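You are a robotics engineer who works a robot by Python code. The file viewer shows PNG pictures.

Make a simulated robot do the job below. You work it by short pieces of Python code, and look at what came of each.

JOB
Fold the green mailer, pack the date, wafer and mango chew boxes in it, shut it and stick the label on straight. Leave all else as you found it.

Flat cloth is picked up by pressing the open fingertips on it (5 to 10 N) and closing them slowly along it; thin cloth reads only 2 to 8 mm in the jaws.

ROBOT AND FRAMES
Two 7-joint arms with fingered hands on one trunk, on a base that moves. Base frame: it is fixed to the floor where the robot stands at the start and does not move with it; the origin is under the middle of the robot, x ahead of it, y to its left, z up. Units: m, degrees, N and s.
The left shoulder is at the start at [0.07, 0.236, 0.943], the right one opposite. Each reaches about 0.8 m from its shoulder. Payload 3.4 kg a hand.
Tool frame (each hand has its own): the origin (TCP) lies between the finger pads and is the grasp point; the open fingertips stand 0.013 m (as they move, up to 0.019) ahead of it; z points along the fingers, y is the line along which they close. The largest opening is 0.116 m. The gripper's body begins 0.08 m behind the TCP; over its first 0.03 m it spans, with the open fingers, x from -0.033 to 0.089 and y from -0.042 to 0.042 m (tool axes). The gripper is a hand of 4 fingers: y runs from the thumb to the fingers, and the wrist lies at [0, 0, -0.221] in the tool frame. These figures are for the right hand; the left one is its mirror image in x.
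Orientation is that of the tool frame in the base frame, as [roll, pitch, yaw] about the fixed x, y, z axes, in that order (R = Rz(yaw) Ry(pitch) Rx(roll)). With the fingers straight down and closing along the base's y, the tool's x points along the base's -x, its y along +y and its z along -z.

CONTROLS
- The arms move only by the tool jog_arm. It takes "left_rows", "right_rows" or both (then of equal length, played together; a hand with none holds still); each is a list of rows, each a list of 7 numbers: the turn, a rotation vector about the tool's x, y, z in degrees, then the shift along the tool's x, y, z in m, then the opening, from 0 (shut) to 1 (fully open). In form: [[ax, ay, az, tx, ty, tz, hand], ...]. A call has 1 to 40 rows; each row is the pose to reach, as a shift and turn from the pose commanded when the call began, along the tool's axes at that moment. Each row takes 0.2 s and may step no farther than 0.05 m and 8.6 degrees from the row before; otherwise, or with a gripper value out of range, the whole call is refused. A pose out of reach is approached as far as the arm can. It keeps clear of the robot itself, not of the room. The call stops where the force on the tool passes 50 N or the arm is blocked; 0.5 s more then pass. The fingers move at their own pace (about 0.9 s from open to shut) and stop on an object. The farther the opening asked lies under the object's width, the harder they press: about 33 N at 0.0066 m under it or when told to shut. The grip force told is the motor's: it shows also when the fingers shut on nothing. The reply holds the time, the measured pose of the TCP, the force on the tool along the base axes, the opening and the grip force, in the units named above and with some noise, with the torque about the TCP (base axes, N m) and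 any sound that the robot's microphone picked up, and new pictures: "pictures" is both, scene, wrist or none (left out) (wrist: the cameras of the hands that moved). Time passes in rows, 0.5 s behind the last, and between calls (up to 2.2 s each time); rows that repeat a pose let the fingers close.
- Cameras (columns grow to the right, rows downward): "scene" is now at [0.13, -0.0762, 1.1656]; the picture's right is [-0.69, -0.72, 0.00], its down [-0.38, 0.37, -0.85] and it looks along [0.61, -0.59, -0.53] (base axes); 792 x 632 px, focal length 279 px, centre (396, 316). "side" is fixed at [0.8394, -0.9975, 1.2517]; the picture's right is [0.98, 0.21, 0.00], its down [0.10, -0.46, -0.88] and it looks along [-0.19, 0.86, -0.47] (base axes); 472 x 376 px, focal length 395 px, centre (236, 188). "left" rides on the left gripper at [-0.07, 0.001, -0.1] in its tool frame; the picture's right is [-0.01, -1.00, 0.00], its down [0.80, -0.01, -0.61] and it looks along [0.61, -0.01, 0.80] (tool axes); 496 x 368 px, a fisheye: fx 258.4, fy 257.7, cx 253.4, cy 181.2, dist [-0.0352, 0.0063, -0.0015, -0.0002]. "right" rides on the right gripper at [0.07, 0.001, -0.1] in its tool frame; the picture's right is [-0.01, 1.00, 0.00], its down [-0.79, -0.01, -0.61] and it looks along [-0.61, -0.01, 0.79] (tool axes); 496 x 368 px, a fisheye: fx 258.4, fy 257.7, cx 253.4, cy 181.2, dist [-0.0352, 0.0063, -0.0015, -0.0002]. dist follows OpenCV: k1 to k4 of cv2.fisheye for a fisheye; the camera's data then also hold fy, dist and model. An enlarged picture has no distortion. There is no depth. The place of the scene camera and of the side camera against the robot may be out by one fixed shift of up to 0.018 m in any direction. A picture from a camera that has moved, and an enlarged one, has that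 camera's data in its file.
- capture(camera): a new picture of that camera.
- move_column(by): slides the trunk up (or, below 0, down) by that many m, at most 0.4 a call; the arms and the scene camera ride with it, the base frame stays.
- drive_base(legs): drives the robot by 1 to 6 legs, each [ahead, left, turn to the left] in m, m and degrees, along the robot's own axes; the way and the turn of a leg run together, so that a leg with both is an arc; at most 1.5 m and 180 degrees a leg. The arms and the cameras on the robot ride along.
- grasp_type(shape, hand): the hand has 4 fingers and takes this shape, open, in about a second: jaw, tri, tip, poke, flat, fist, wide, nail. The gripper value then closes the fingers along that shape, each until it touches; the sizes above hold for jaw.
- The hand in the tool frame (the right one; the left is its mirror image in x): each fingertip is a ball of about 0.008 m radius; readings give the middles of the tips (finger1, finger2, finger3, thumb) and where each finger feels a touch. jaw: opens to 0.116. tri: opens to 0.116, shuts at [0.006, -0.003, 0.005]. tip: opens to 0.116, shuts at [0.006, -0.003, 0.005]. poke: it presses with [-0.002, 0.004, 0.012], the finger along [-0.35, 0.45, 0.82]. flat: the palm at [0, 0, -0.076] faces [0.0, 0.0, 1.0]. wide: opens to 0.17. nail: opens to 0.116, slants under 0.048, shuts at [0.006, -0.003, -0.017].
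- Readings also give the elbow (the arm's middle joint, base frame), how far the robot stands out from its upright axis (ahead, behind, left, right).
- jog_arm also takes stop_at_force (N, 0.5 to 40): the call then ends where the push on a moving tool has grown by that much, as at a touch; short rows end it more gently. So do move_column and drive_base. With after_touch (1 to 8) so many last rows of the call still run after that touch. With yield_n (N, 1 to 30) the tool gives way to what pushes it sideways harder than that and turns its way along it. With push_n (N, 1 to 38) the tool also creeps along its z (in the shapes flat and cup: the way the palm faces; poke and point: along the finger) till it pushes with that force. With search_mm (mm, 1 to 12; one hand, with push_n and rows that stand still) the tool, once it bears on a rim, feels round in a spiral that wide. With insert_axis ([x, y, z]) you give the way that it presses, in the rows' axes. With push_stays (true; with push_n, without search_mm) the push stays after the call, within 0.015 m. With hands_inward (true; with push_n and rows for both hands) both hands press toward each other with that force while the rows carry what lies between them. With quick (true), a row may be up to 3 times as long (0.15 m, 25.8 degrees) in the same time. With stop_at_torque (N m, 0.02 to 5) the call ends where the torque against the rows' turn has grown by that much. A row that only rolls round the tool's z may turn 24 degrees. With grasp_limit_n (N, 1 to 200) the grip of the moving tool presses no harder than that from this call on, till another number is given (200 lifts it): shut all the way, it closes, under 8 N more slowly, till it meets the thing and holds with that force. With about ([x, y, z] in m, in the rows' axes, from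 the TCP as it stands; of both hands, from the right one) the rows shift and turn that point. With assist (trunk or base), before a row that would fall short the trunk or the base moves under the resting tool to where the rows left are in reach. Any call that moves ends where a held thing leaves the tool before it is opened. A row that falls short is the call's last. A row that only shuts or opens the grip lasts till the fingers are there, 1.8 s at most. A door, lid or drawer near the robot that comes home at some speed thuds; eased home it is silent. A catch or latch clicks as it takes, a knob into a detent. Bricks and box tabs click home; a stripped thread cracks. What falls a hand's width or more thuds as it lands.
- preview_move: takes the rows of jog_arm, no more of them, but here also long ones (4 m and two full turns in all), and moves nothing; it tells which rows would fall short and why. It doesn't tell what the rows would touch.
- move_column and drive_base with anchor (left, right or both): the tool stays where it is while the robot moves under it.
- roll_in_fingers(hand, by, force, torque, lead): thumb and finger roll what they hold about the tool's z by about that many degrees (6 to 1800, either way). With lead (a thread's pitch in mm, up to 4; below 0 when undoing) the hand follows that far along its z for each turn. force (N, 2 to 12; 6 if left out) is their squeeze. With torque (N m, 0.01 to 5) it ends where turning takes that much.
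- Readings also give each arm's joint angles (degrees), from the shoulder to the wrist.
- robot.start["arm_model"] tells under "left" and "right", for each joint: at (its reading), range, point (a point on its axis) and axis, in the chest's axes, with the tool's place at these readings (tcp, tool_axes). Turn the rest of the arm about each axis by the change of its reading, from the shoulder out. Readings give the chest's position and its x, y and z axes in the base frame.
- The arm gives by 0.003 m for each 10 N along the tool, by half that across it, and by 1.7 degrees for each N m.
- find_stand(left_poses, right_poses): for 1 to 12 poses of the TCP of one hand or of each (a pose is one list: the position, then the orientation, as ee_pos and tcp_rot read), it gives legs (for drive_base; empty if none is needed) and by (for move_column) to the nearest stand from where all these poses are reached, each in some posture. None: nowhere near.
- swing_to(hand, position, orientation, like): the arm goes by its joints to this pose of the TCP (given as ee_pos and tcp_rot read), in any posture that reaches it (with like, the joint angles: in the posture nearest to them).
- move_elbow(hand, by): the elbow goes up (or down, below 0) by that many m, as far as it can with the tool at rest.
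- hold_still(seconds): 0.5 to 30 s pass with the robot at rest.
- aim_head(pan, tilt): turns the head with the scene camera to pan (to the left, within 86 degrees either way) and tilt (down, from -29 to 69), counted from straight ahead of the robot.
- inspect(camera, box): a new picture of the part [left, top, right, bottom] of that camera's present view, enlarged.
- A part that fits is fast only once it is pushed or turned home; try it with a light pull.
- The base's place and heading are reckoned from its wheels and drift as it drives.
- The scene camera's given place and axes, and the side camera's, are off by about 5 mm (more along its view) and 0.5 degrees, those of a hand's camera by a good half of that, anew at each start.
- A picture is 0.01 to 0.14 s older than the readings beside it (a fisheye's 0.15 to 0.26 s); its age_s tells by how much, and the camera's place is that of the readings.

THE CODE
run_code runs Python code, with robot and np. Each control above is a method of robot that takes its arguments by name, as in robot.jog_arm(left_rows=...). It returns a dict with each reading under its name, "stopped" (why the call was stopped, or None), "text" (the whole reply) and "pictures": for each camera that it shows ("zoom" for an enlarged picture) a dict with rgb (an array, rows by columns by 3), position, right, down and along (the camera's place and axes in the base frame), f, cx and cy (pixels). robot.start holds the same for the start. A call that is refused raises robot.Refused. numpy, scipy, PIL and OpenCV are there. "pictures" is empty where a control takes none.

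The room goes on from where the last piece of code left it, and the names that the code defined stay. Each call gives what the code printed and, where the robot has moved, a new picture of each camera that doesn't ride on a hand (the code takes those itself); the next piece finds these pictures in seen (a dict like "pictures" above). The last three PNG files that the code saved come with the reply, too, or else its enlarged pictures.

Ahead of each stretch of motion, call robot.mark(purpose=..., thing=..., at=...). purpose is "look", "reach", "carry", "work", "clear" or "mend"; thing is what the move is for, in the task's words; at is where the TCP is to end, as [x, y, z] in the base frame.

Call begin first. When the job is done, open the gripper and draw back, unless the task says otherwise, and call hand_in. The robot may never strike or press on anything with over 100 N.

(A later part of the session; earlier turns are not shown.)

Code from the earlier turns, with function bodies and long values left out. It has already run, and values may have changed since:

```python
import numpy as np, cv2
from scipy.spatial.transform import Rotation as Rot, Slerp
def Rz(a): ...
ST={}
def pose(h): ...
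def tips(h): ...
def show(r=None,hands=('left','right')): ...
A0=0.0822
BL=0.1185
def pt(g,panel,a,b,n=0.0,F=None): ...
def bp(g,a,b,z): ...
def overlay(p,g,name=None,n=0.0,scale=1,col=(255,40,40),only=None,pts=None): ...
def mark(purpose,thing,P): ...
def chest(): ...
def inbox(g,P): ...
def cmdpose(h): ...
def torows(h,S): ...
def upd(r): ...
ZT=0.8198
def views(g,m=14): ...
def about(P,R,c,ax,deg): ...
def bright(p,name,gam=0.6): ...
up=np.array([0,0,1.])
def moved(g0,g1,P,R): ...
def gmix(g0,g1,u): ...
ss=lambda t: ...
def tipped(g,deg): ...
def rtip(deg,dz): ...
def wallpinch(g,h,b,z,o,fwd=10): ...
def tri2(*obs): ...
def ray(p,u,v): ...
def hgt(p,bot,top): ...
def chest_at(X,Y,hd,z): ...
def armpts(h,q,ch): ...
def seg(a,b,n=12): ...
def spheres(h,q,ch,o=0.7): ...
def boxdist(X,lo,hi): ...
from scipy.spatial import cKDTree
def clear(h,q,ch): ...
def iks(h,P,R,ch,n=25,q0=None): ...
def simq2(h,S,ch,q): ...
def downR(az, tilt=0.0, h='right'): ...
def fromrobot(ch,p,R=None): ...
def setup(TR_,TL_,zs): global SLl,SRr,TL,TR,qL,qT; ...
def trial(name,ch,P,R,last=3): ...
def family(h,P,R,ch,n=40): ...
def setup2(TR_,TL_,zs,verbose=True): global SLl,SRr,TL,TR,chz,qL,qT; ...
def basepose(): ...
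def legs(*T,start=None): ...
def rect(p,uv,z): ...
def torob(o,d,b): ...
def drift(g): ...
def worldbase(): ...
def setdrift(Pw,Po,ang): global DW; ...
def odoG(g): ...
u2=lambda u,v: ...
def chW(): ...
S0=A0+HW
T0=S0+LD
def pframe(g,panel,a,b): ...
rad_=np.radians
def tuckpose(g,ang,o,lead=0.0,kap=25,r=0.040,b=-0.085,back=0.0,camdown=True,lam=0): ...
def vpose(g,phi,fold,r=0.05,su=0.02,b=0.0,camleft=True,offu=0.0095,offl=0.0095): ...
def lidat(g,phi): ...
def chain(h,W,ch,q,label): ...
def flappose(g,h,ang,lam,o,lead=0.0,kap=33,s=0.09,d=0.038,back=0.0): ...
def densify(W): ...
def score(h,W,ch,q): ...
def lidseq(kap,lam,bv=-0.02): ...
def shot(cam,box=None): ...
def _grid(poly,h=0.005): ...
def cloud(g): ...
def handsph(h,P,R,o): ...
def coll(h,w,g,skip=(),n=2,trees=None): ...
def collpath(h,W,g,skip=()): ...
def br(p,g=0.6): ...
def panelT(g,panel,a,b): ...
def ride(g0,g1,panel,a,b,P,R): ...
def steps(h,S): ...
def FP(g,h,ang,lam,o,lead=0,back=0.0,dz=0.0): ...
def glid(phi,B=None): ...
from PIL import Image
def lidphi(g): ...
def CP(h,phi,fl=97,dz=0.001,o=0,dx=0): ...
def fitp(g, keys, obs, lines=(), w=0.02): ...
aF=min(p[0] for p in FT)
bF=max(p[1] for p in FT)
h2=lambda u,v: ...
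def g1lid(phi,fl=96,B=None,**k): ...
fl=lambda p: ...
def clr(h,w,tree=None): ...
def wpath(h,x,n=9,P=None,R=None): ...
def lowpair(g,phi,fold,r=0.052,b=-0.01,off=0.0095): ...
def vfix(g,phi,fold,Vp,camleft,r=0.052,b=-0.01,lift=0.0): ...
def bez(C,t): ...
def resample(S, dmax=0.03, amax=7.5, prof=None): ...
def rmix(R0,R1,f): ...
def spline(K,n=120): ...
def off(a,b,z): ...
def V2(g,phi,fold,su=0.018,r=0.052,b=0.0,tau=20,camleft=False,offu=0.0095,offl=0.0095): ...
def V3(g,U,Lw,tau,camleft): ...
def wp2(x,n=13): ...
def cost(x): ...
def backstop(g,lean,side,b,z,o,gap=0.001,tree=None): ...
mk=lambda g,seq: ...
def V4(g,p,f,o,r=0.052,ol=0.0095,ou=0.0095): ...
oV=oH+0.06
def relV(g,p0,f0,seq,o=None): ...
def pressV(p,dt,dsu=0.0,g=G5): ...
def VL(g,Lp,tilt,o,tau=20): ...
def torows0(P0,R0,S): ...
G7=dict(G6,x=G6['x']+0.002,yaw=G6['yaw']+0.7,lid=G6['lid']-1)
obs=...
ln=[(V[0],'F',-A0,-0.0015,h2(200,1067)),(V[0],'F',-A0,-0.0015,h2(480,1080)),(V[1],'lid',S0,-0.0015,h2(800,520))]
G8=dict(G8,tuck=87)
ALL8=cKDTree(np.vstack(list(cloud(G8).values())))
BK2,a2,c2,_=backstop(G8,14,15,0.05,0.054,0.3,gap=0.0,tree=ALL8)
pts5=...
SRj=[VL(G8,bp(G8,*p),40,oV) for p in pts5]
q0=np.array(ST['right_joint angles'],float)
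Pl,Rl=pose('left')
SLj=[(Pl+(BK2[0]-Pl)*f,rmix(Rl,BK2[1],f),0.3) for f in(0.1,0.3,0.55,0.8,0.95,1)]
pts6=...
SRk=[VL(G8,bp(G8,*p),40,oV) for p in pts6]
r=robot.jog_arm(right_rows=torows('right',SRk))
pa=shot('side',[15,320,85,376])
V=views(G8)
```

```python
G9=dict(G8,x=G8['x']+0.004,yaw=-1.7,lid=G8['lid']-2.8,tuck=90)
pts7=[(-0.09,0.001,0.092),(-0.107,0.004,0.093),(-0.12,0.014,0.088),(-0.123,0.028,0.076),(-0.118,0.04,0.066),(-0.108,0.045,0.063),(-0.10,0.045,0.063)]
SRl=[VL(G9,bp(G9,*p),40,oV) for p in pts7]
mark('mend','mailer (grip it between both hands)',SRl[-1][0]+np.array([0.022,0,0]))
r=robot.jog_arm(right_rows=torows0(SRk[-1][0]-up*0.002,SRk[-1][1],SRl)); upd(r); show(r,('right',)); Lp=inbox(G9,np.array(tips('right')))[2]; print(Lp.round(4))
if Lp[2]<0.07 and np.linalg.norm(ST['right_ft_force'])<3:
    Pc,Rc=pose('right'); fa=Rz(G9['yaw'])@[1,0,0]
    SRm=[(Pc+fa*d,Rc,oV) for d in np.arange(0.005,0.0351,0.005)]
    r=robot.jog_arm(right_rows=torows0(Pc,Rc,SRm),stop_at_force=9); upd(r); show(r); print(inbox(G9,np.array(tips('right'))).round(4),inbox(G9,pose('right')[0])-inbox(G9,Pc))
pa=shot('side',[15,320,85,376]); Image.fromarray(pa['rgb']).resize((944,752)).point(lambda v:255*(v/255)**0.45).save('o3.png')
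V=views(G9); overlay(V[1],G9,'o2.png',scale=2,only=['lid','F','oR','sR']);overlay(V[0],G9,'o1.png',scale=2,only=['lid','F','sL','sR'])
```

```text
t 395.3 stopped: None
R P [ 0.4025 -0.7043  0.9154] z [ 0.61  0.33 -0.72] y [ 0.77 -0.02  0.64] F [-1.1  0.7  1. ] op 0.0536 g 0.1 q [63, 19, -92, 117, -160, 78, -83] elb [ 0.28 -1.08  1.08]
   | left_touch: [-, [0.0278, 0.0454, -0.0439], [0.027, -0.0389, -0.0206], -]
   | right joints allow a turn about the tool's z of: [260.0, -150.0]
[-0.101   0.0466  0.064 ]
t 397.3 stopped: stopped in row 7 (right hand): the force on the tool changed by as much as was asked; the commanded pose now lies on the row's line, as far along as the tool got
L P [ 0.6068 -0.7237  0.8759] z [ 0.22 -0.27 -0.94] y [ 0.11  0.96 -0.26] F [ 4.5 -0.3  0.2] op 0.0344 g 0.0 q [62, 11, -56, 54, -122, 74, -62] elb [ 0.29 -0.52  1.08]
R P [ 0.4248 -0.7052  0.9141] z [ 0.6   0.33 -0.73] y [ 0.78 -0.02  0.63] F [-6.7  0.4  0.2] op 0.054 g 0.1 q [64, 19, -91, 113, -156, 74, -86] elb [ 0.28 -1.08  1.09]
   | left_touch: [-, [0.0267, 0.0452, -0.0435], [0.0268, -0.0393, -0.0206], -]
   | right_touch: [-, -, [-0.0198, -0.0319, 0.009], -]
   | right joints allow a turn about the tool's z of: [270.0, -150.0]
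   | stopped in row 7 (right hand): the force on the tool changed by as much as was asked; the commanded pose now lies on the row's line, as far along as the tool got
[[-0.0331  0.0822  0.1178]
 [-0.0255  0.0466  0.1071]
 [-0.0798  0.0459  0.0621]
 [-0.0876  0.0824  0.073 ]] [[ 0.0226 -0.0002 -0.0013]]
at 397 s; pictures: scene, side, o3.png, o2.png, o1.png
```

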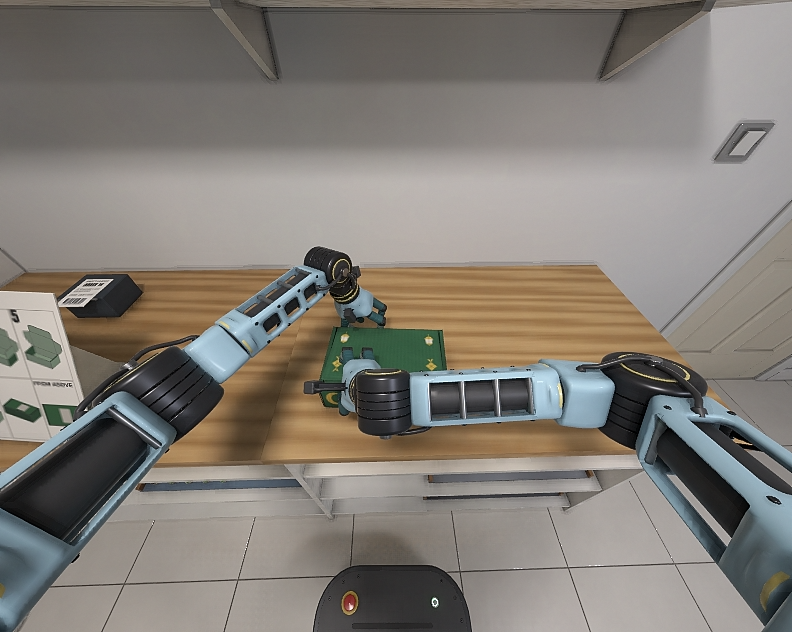

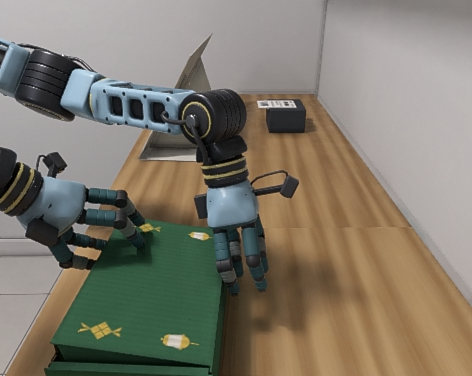

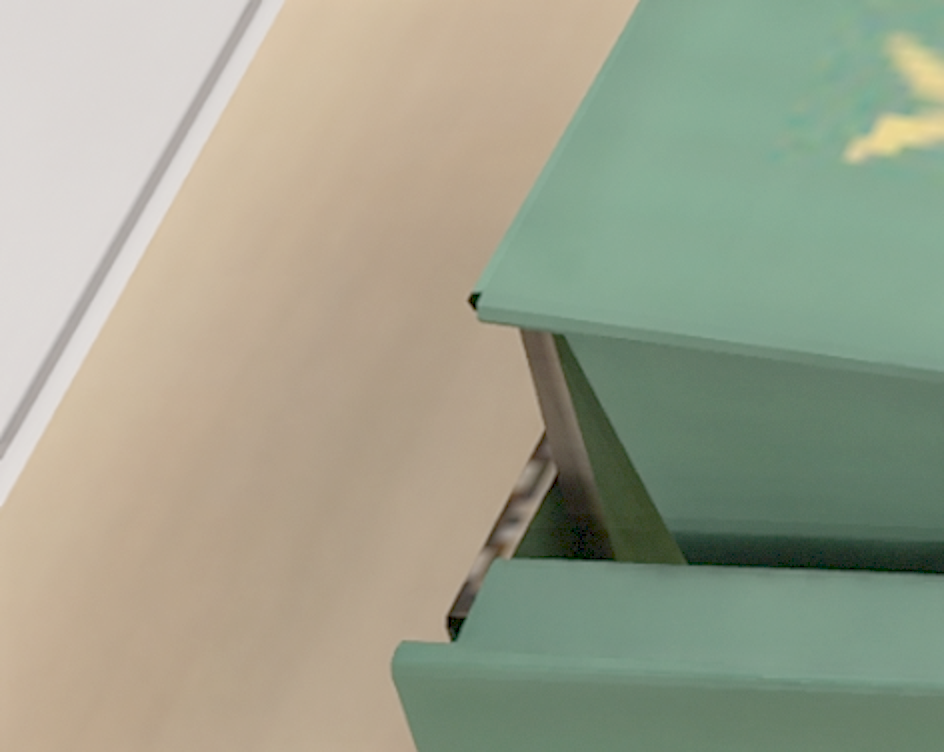

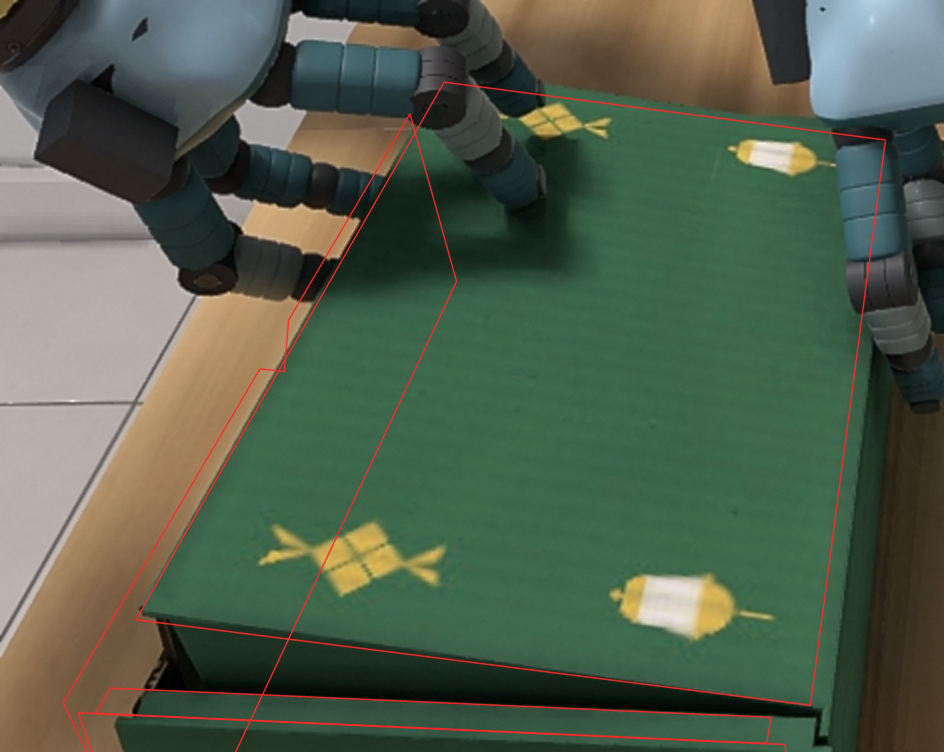

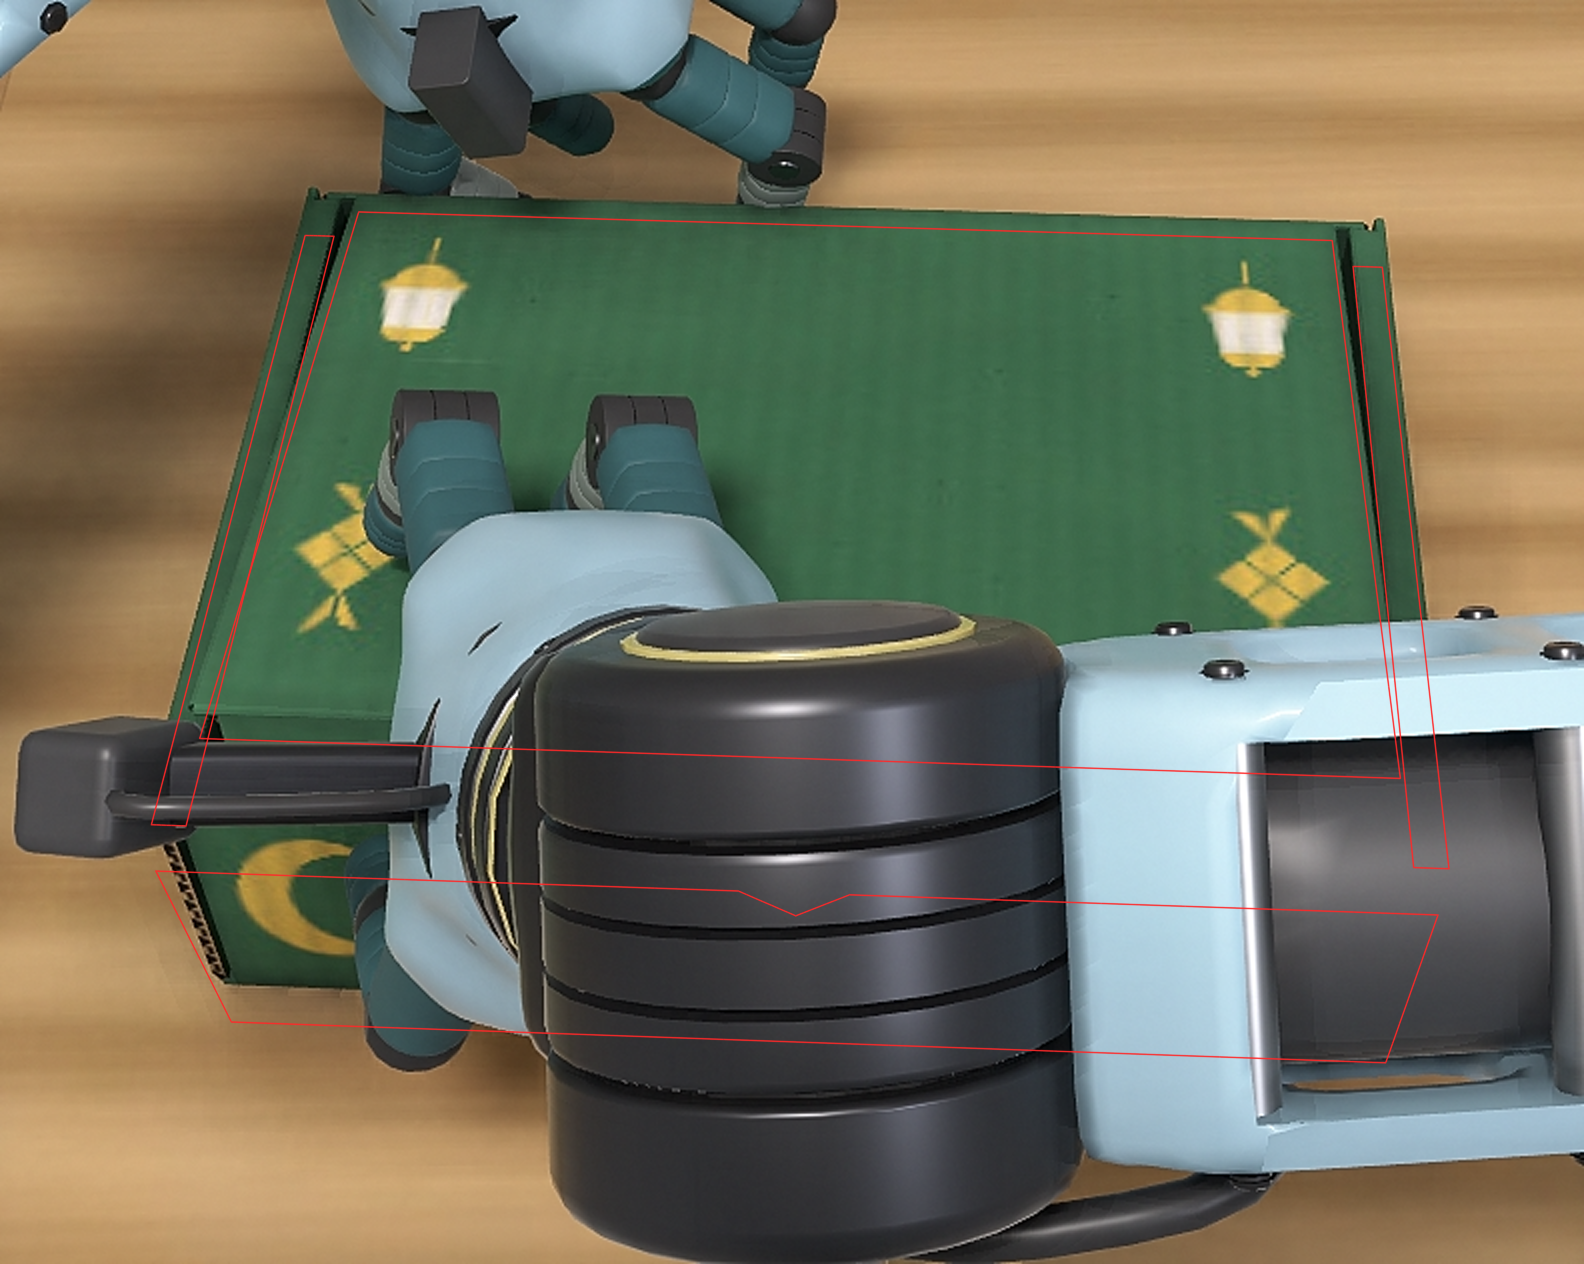

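```python
G10=dict(G9,x=G9['x']+0.0095,F=90.7,B=90.5,lid=82+90-90.5,tuck=97)
fa=Rz(G10['yaw'])@[1,0,0]; fb=Rz(G10['yaw'])@[0,1,0]; Hc=bp(G10,0.083,0,0.078)
def Ttilt(th):
    D=Rot.from_rotvec(fb*np.radians(th)).as_matrix(); T=np.eye(4); T[:3,:3]=D; T[:3,3]=Hc-D@Hc-up*0.0795*(1-np.cos(rad_(th))); return T
C10=cloud(G10); PcR,RcR=cmdpose('right'); PcL,RcL=cmdpose('left')
def tiltR(th,sq=0.006):
    T=Ttilt(th); return (T[:3,:3]@(PcR+fa*sq)+T[:3,3],T[:3,:3]@RcR,oV)
def tiltL(th,back=0.0):
    P,R=about(PcL,RcL,Hc+fa*0.003,fb,back*th); return (P-up*0.0795*(1-np.cos(rad_(th))),R,0.3)
ths=[0,5,12,19,26,32,36,38]
qr=np.array(ST['right_joint angles'],float); ql=np.array(ST['left_joint angles'],float)
oR_=simq2('right',[tiltR(t) for t in ths],chest(),qr); oL_=simq2('left',[tiltL(t,0.15) for t in ths],chest(),ql)
for t,a,b in zip(ths,oR_,oL_):
    T=Ttilt(t); tr={k:cKDTree(X@T[:3,:3].T+T[:3,3]) for k,X in C10.items()}
    n_,C_,rr=handsph('left',*tiltL(t,0.15)); al=cKDTree(np.vstack([X@T[:3,:3].T+T[:3,3] for X in C10.values()])); d=al.query(C_)[0]-rr-0.0015
    print(t,tiltR(t)[0].round(3),np.round(a[0]).astype(int).tolist(),round(a[1],3),np.round(b[0]).astype(int).tolist(),round(b[1],3),{k:round(min(d[i] for i,m in enumerate(n_) if m==k),3) for k in('tip','link','knuckle','prox','palm','block','neck')},round((C_[:,2]-rr).min()-ZT,3))
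print(robot.preview_move(left_rows=torows('left',[tiltL(t,0.15) for t in ths]),right_rows=torows('right',[tiltR(t) for t in ths]))['text'][:150])
```

```text
0 [ 0.432 -0.705  0.914] [65, 19, -91, 112, -156, 73, -86] 0.0 [61, 11, -56, 54, -122, 74, -62] 0.0 {'tip': np.float64(0.005), 'link': np.float64(-0.003), 'knuckle': np.float64(-0.004), 'prox': np.float64(0.002), 'palm': np.float64(0.034), 'block': np.float64(0.044), 'neck': np.float64(0.069)} 0.032
5 [ 0.434 -0.705  0.926] [66, 19, -87, 111, -148, 73, -90] 0.0 [62, 11, -56, 53, -121, 74, -63] 0.0 {'tip': np.float64(0.006), 'link': np.float64(-0.003), 'knuckle': np.float64(-0.004), 'prox': np.float64(0.001), 'palm': np.float64(0.033), 'block': np.float64(0.041), 'neck': np.float64(0.068)} 0.032
12 [ 0.438 -0.705  0.941] [68, 19, -83, 108, -136, 74, -94] 0.0 [62, 10, -56, 51, -121, 74, -64] 0.0 {'tip': np.float64(0.009), 'link': np.float64(-0.003), 'knuckle': np.float64(-0.004), 'prox': np.float64(0.001), 'palm': np.float64(0.032), 'block': np.float64(0.035), 'neck': np.float64(0.065)} 0.03
19 [ 0.445 -0.706  0.955] [69, 18, -78, 102, -125, 76, -99] 0.0 [63, 9, -56, 48, -120, 75, -65] 0.0 {'tip': np.float64(0.011), 'link': np.float64(-0.003), 'knuckle': np.float64(-0.004), 'prox': np.float64(0.001), 'palm': np.float64(0.029), 'block': np.float64(0.029), 'neck': np.float64(0.061)} 0.027
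26 [ 0.453 -0.706  0.967] [71, 16, -75, 96, -116, 78, -105] 0.0 [63, 8, -56, 46, -120, 75, -66] 0.0 {'tip': np.float64(0.013), 'link': np.float64(-0.003), 'knuckle': np.float64(-0.004), 'prox': np.float64(0.001), 'palm': np.float64(0.026), 'block': np.float64(0.022), 'neck': np.float64(0.056)} 0.023
32 [ 0.462 -0.706  0.975] [72, 13, -72, 88, -109, 81, -109] 0.0 [64, 7, -56, 43, -119, 75, -67] 0.0 {'tip': np.float64(0.015), 'link': np.float64(-0.003), 'knuckle': np.float64(-0.004), 'prox': np.float64(0.001), 'palm': np.float64(0.024), 'block': np.float64(0.016), 'neck': np.float64(0.051)} 0.019
36 [ 0.468 -0.706  0.979] [72, 11, -70, 83, -105, 83, -112] 0.0 [64, 6, -56, 41, -119, 75, -68] 0.0 {'tip': np.float64(0.016), 'link': np.float64(-0.003), 'knuckle': np.float64(-0.004), 'prox': np.float64(0.0), 'palm': np.float64(0.021), 'block': np.float64(0.012), 'neck': np.float64(0.047)} 0.016
38 [ 0.472 -0.706  0.981] [73, 10, -69, 79, -103, 84, -114] 0.0 [64, 5, -56, 40, -119, 75, -68] 0.0 {'tip': np.float64(0.016), 'link': np.float64(-0.003), 'knuckle': np.float64(-0.004), 'prox': np.float64(0.0), 'palm': np.float64(0.02), 'block': np.float64(0.01), 'neck': np.float64(0.045)} 0.014
every row is in reach
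left fingertips at the last pose, as now bent (base frame): [[0.774, -0.532, 0.848], [0.737, -0.539, 0.842], [0.745, -0.589, 0.8
at 397 s; pictures: scene, side
```

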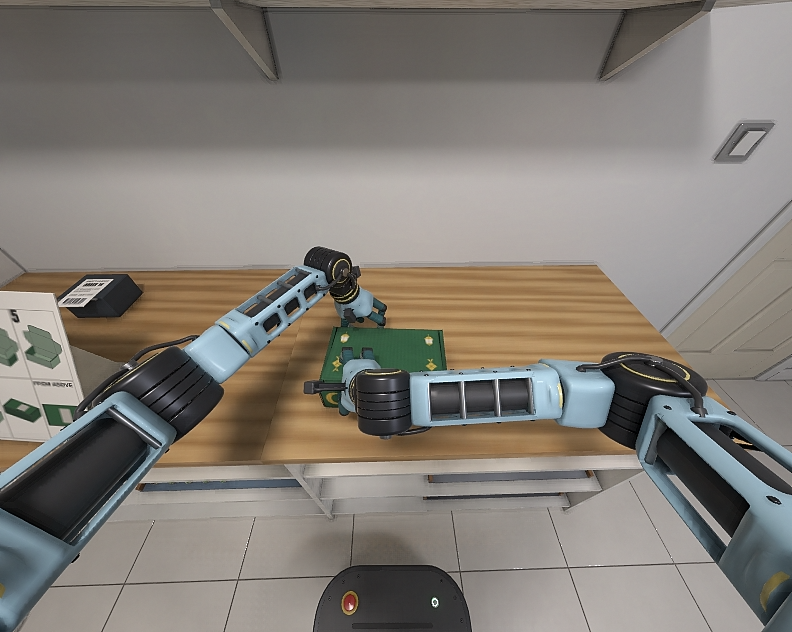

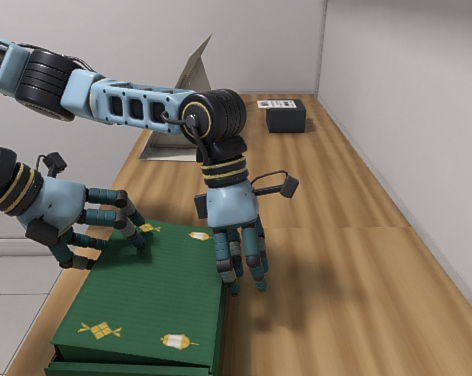

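```python
th1=[0,2,7,13,19]
SRn=[tiltR(t) for t in th1]; SLn=[tiltL(t,0.15) for t in th1]
mark('mend','mailer (tip it back so the wafer box slides off the front wall)',tiltR(38)[0])
r=robot.jog_arm(left_rows=torows0(PcL,RcL,SLn),right_rows=torows0(PcR,RcR,SRn)); upd(r); show(r)
Ti=np.linalg.inv(Ttilt(19)); print(inbox(G10,(Ti@np.c_[np.array(tips('right')),np.ones(4)].T).T[:,:3]).round(4), r.get('heard'))
gt=dict(G10,pitch=19); c0=Ttilt(19)@np.r_[bp(G10,0,0,0),1]; gt.update(x=c0[0],y=c0[1],z=c0[2])
V=views(gt); overlay(V[1],gt,'o2.png',scale=2,only=['lid','F','oR','sR'])
```

```text
t 398.9 stopped: None
L P [ 0.607  -0.7245  0.8704] z [ 0.17 -0.28 -0.95] y [ 0.09  0.96 -0.26] F [10.4  0.   1. ] op 0.034 g 0.0 q [63, 9, -56, 48, -120, 75, -65] elb [ 0.3  -0.53  1.09]
R P [ 0.4422 -0.7053  0.955 ] z [ 0.34  0.33 -0.88] y [ 0.94 -0.03  0.35] F [-9.8 -0.7  0.4] op 0.0549 g 0.1 q [70, 18, -79, 104, -125, 76, -98] elb [ 0.3  -1.08  1.12]
   | left_touch: [-, [0.0264, 0.0452, -0.0437], [0.0252, -0.0388, -0.0198], -]
   | right_touch: [-, -, [-0.02, -0.0331, 0.0078], -]
   | left joints allow a turn about the tool's z of: [110.0, -250.0]
   | right joints allow a turn about the tool's z of: [300.0, -80.0]
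[[-0.0378  0.0822  0.1167]
 [-0.0297  0.0462  0.1068]
 [-0.0851  0.047   0.0594]
 [-0.092   0.0828  0.0717]] None
at 399 s; pictures: scene, side, o2.png
```

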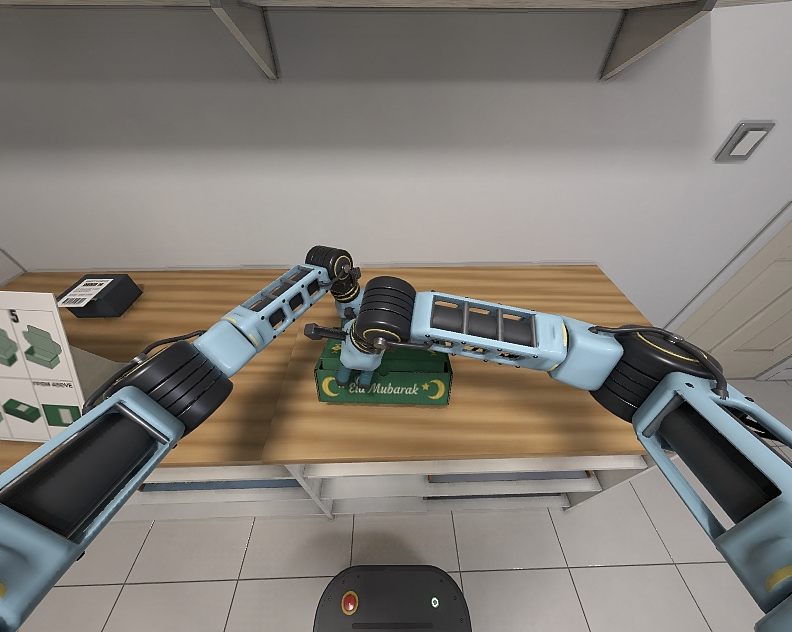

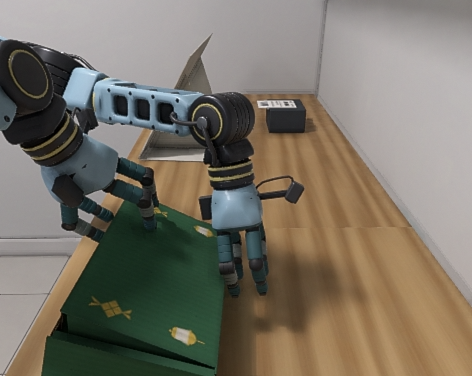

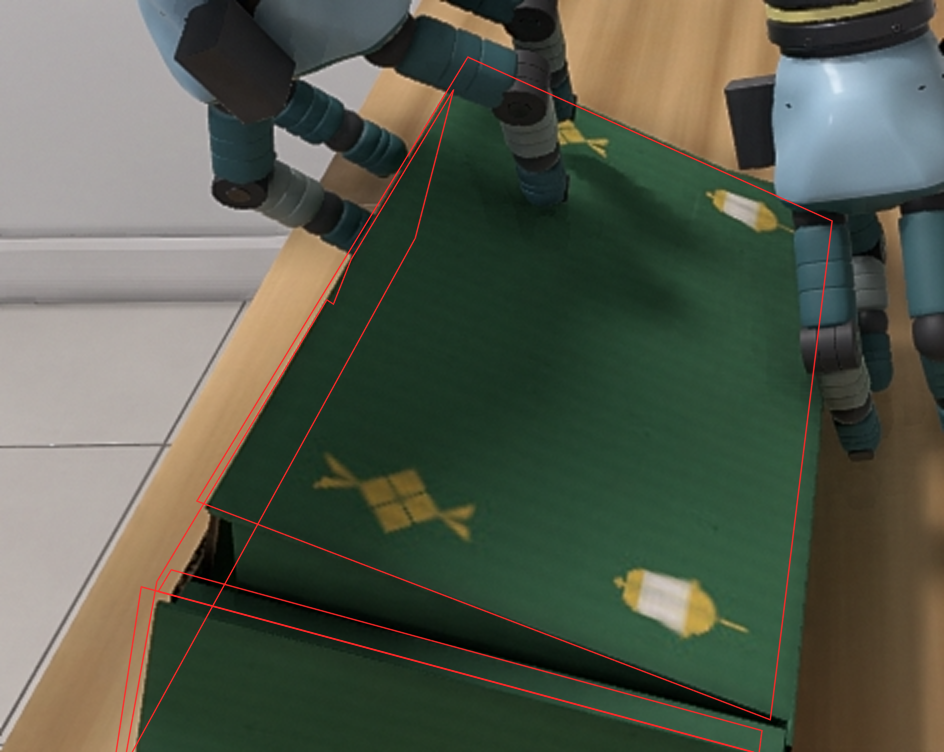

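```python
th2=[24,30,35,38.5,40.5]
r=robot.jog_arm(left_rows=torows0(*SLn[-1][:2],[tiltL(t,0.15) for t in th2]),right_rows=torows0(*SRn[-1][:2],[tiltR(t) for t in th2])); upd(r); show(r)
print([l for l in r['text'].split('\n') if 'heard' in l or 'sound' in l])
gt=dict(G10,pitch=40.5); c0=Ttilt(40.5)@np.r_[bp(G10,0,0,0),1]; gt.update(x=c0[0],y=c0[1],z=c0[2])
V=views(gt); overlay(V[1],gt,'o2.png',scale=2,only=['lid','F','oR','sR']); Image.fromarray(V[0]['rgb']).save('o1.png')
pb=shot('right',[110,0,400,330]); Image.fromarray(pb['rgb']).resize((992,992)).point(lambda v:255*(v/255)**0.6).save('o3.png')
```

```text
t 400.9 stopped: None
L P [ 0.6066 -0.7231  0.855 ] z [ 0.12 -0.27 -0.95] y [ 0.07  0.96 -0.27] F [14.6 -0.2  0.2] op 0.0346 g 0.2 q [64, 5, -56, 39, -118, 75, -68] elb [ 0.3  -0.55  1.1 ]
R P [ 0.4728 -0.7064  0.9875] z [-0.01  0.34 -0.94] y [ 1.   -0.03 -0.02] F [-11.4  -0.2   6.7] op 0.0536 g 0.0 q [75, 9, -70, 77, -99, 85, -114] elb [ 0.31 -1.04  1.14]
   | left_touch: [-, [0.026, 0.0466, -0.0435], [0.0247, -0.0383, -0.0198], -]
   | right_touch: [-, -, [-0.0204, -0.0298, 0.0086], -]
   | left joints allow a turn about the tool's z of: [100.0, -250.0]
   | right joints allow a turn about the tool's z of: [300.0, -50.0]
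[]
at 401 s; pictures: scene, side, o2.png, o1.png, o3.png
```

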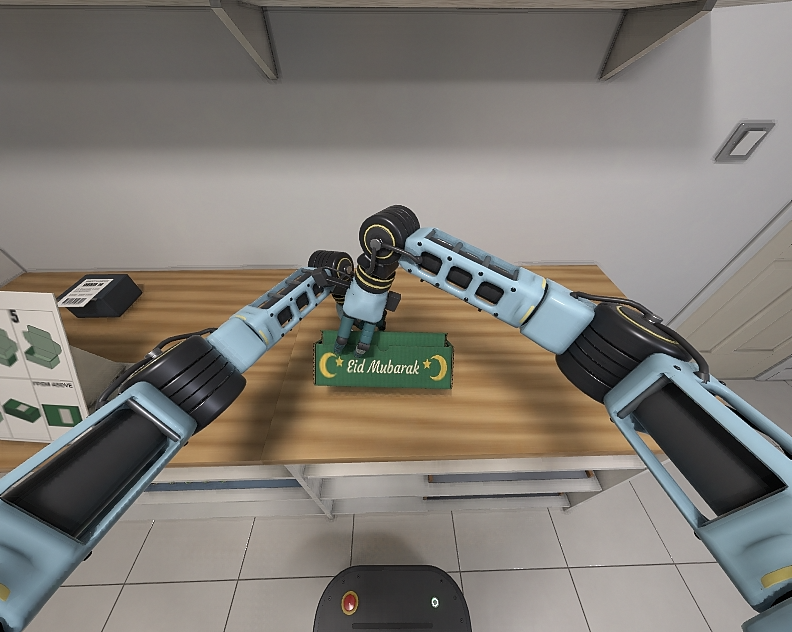

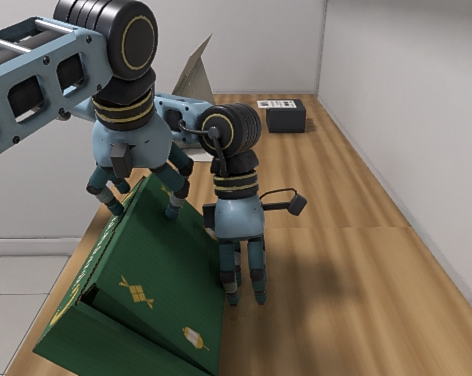

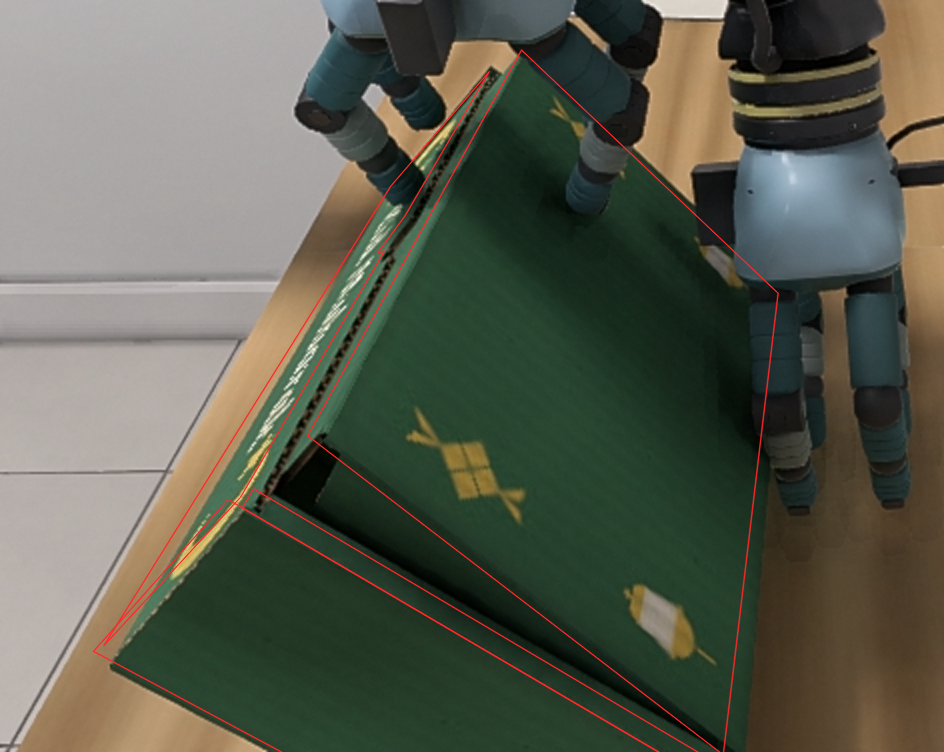

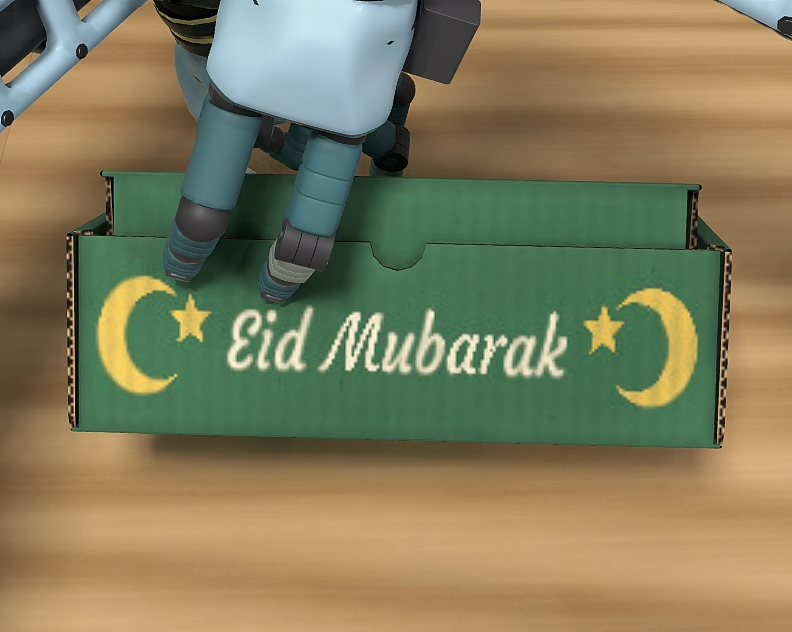

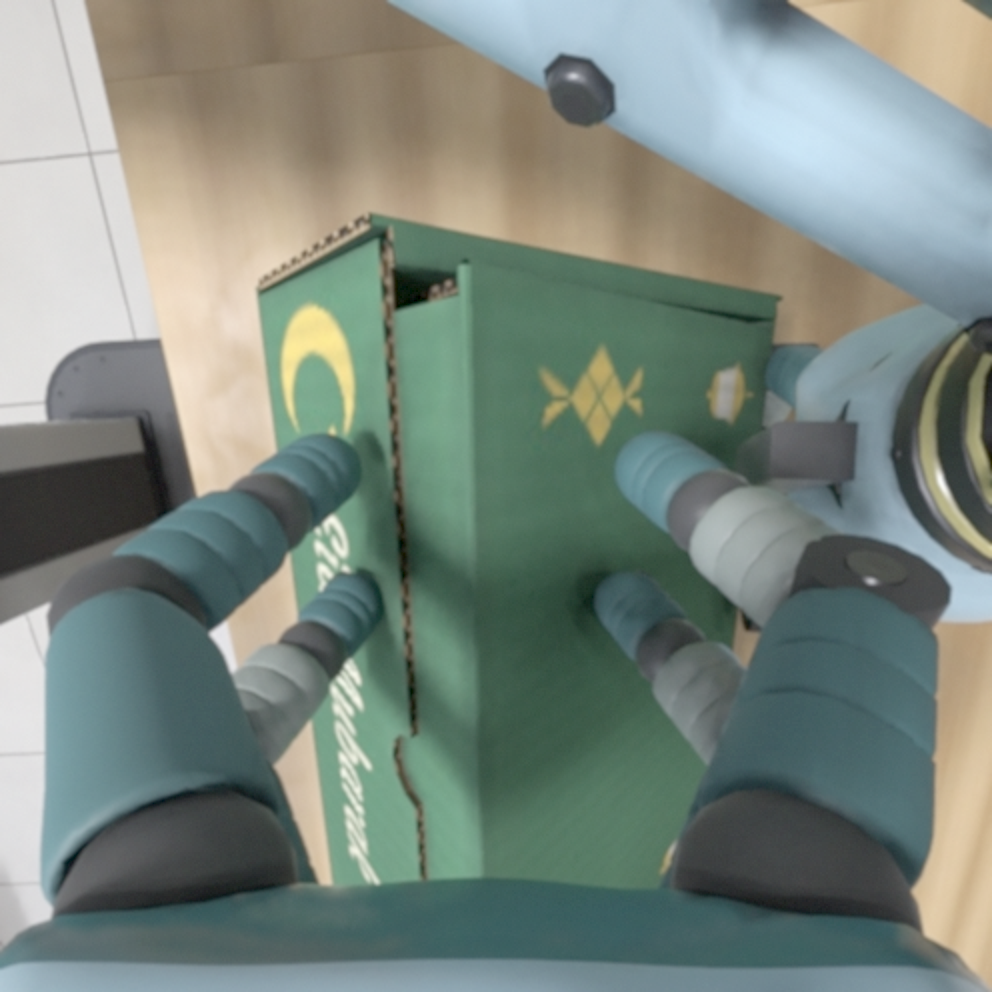

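```python
th3=[38,33,27,20,13,7,3,0.5,-0.5]
SRo=[tiltR(t,0.006 if t>5 else 0.004) for t in th3]; SLo=[tiltL(max(t,0),0.15) for t in th3]
Pe,Re,_=SRo[-1]
SRo+=[(Pe-fa*d+up*0.001,Re,oV) for d in(0.004,0.012,0.022,0.03)]; SLo+=[SLo[-1]]*4
mark('mend','mailer (set it flat again)',SRo[-1][0])
r=robot.jog_arm(left_rows=torows0(*tiltL(40.5,0.15)[:2],SLo),right_rows=torows0(*tiltR(40.5)[:2],SRo)); upd(r); show(r)
print([l for l in r['text'].split('\n') if 'heard' in l or 'sound' in l]); print(inbox(G10,np.array(tips('right'))).round(4))
V=views(G10); overlay(V[1],G10,'o2.png',scale=2,only=['lid','F','oR','sR']);overlay(V[0],G10,'o1.png',scale=2,only=['lid','F','sL','sR'])
pb=shot('right',[110,0,400,330]); Image.fromarray(pb['rgb']).resize((992,992)).point(lambda v:255*(v/255)**0.6).save('o3.png')
```

```text
t 404.1 stopped: None
L P [ 0.6053 -0.7252  0.8773] z [ 0.21 -0.27 -0.94] y [ 0.1   0.96 -0.25] F [1.8 0.9 1. ] op 0.0342 g 0.1 q [62, 12, -57, 55, -121, 74, -62] elb [ 0.29 -0.52  1.09]
R P [ 0.4012 -0.706   0.9151] z [ 0.62  0.33 -0.72] y [ 0.76 -0.02  0.65] F [ 0.2 -0.   0.4] op 0.0532 g 0.0 q [65, 19, -94, 117, -160, 78, -82] elb [ 0.29 -1.08  1.09]
   | left_touch: [-, [0.0279, 0.0462, -0.0427], [0.0262, -0.0379, -0.0197], -]
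   | right_touch: [-, [-0.02, 0.0304, 0.009], -, -]
   | left joints allow a turn about the tool's z of: [110.0, -250.0]
   | right joints allow a turn about the tool's z of: [260.0, -150.0]
[]
[[-0.0671  0.0807  0.1193]
 [-0.0585  0.0447  0.1096]
 [-0.1087  0.0446  0.0646]
 [-0.1206  0.0805  0.0733]]
at 404 s; pictures: scene, side, o2.png, o1.png, o3.png
```

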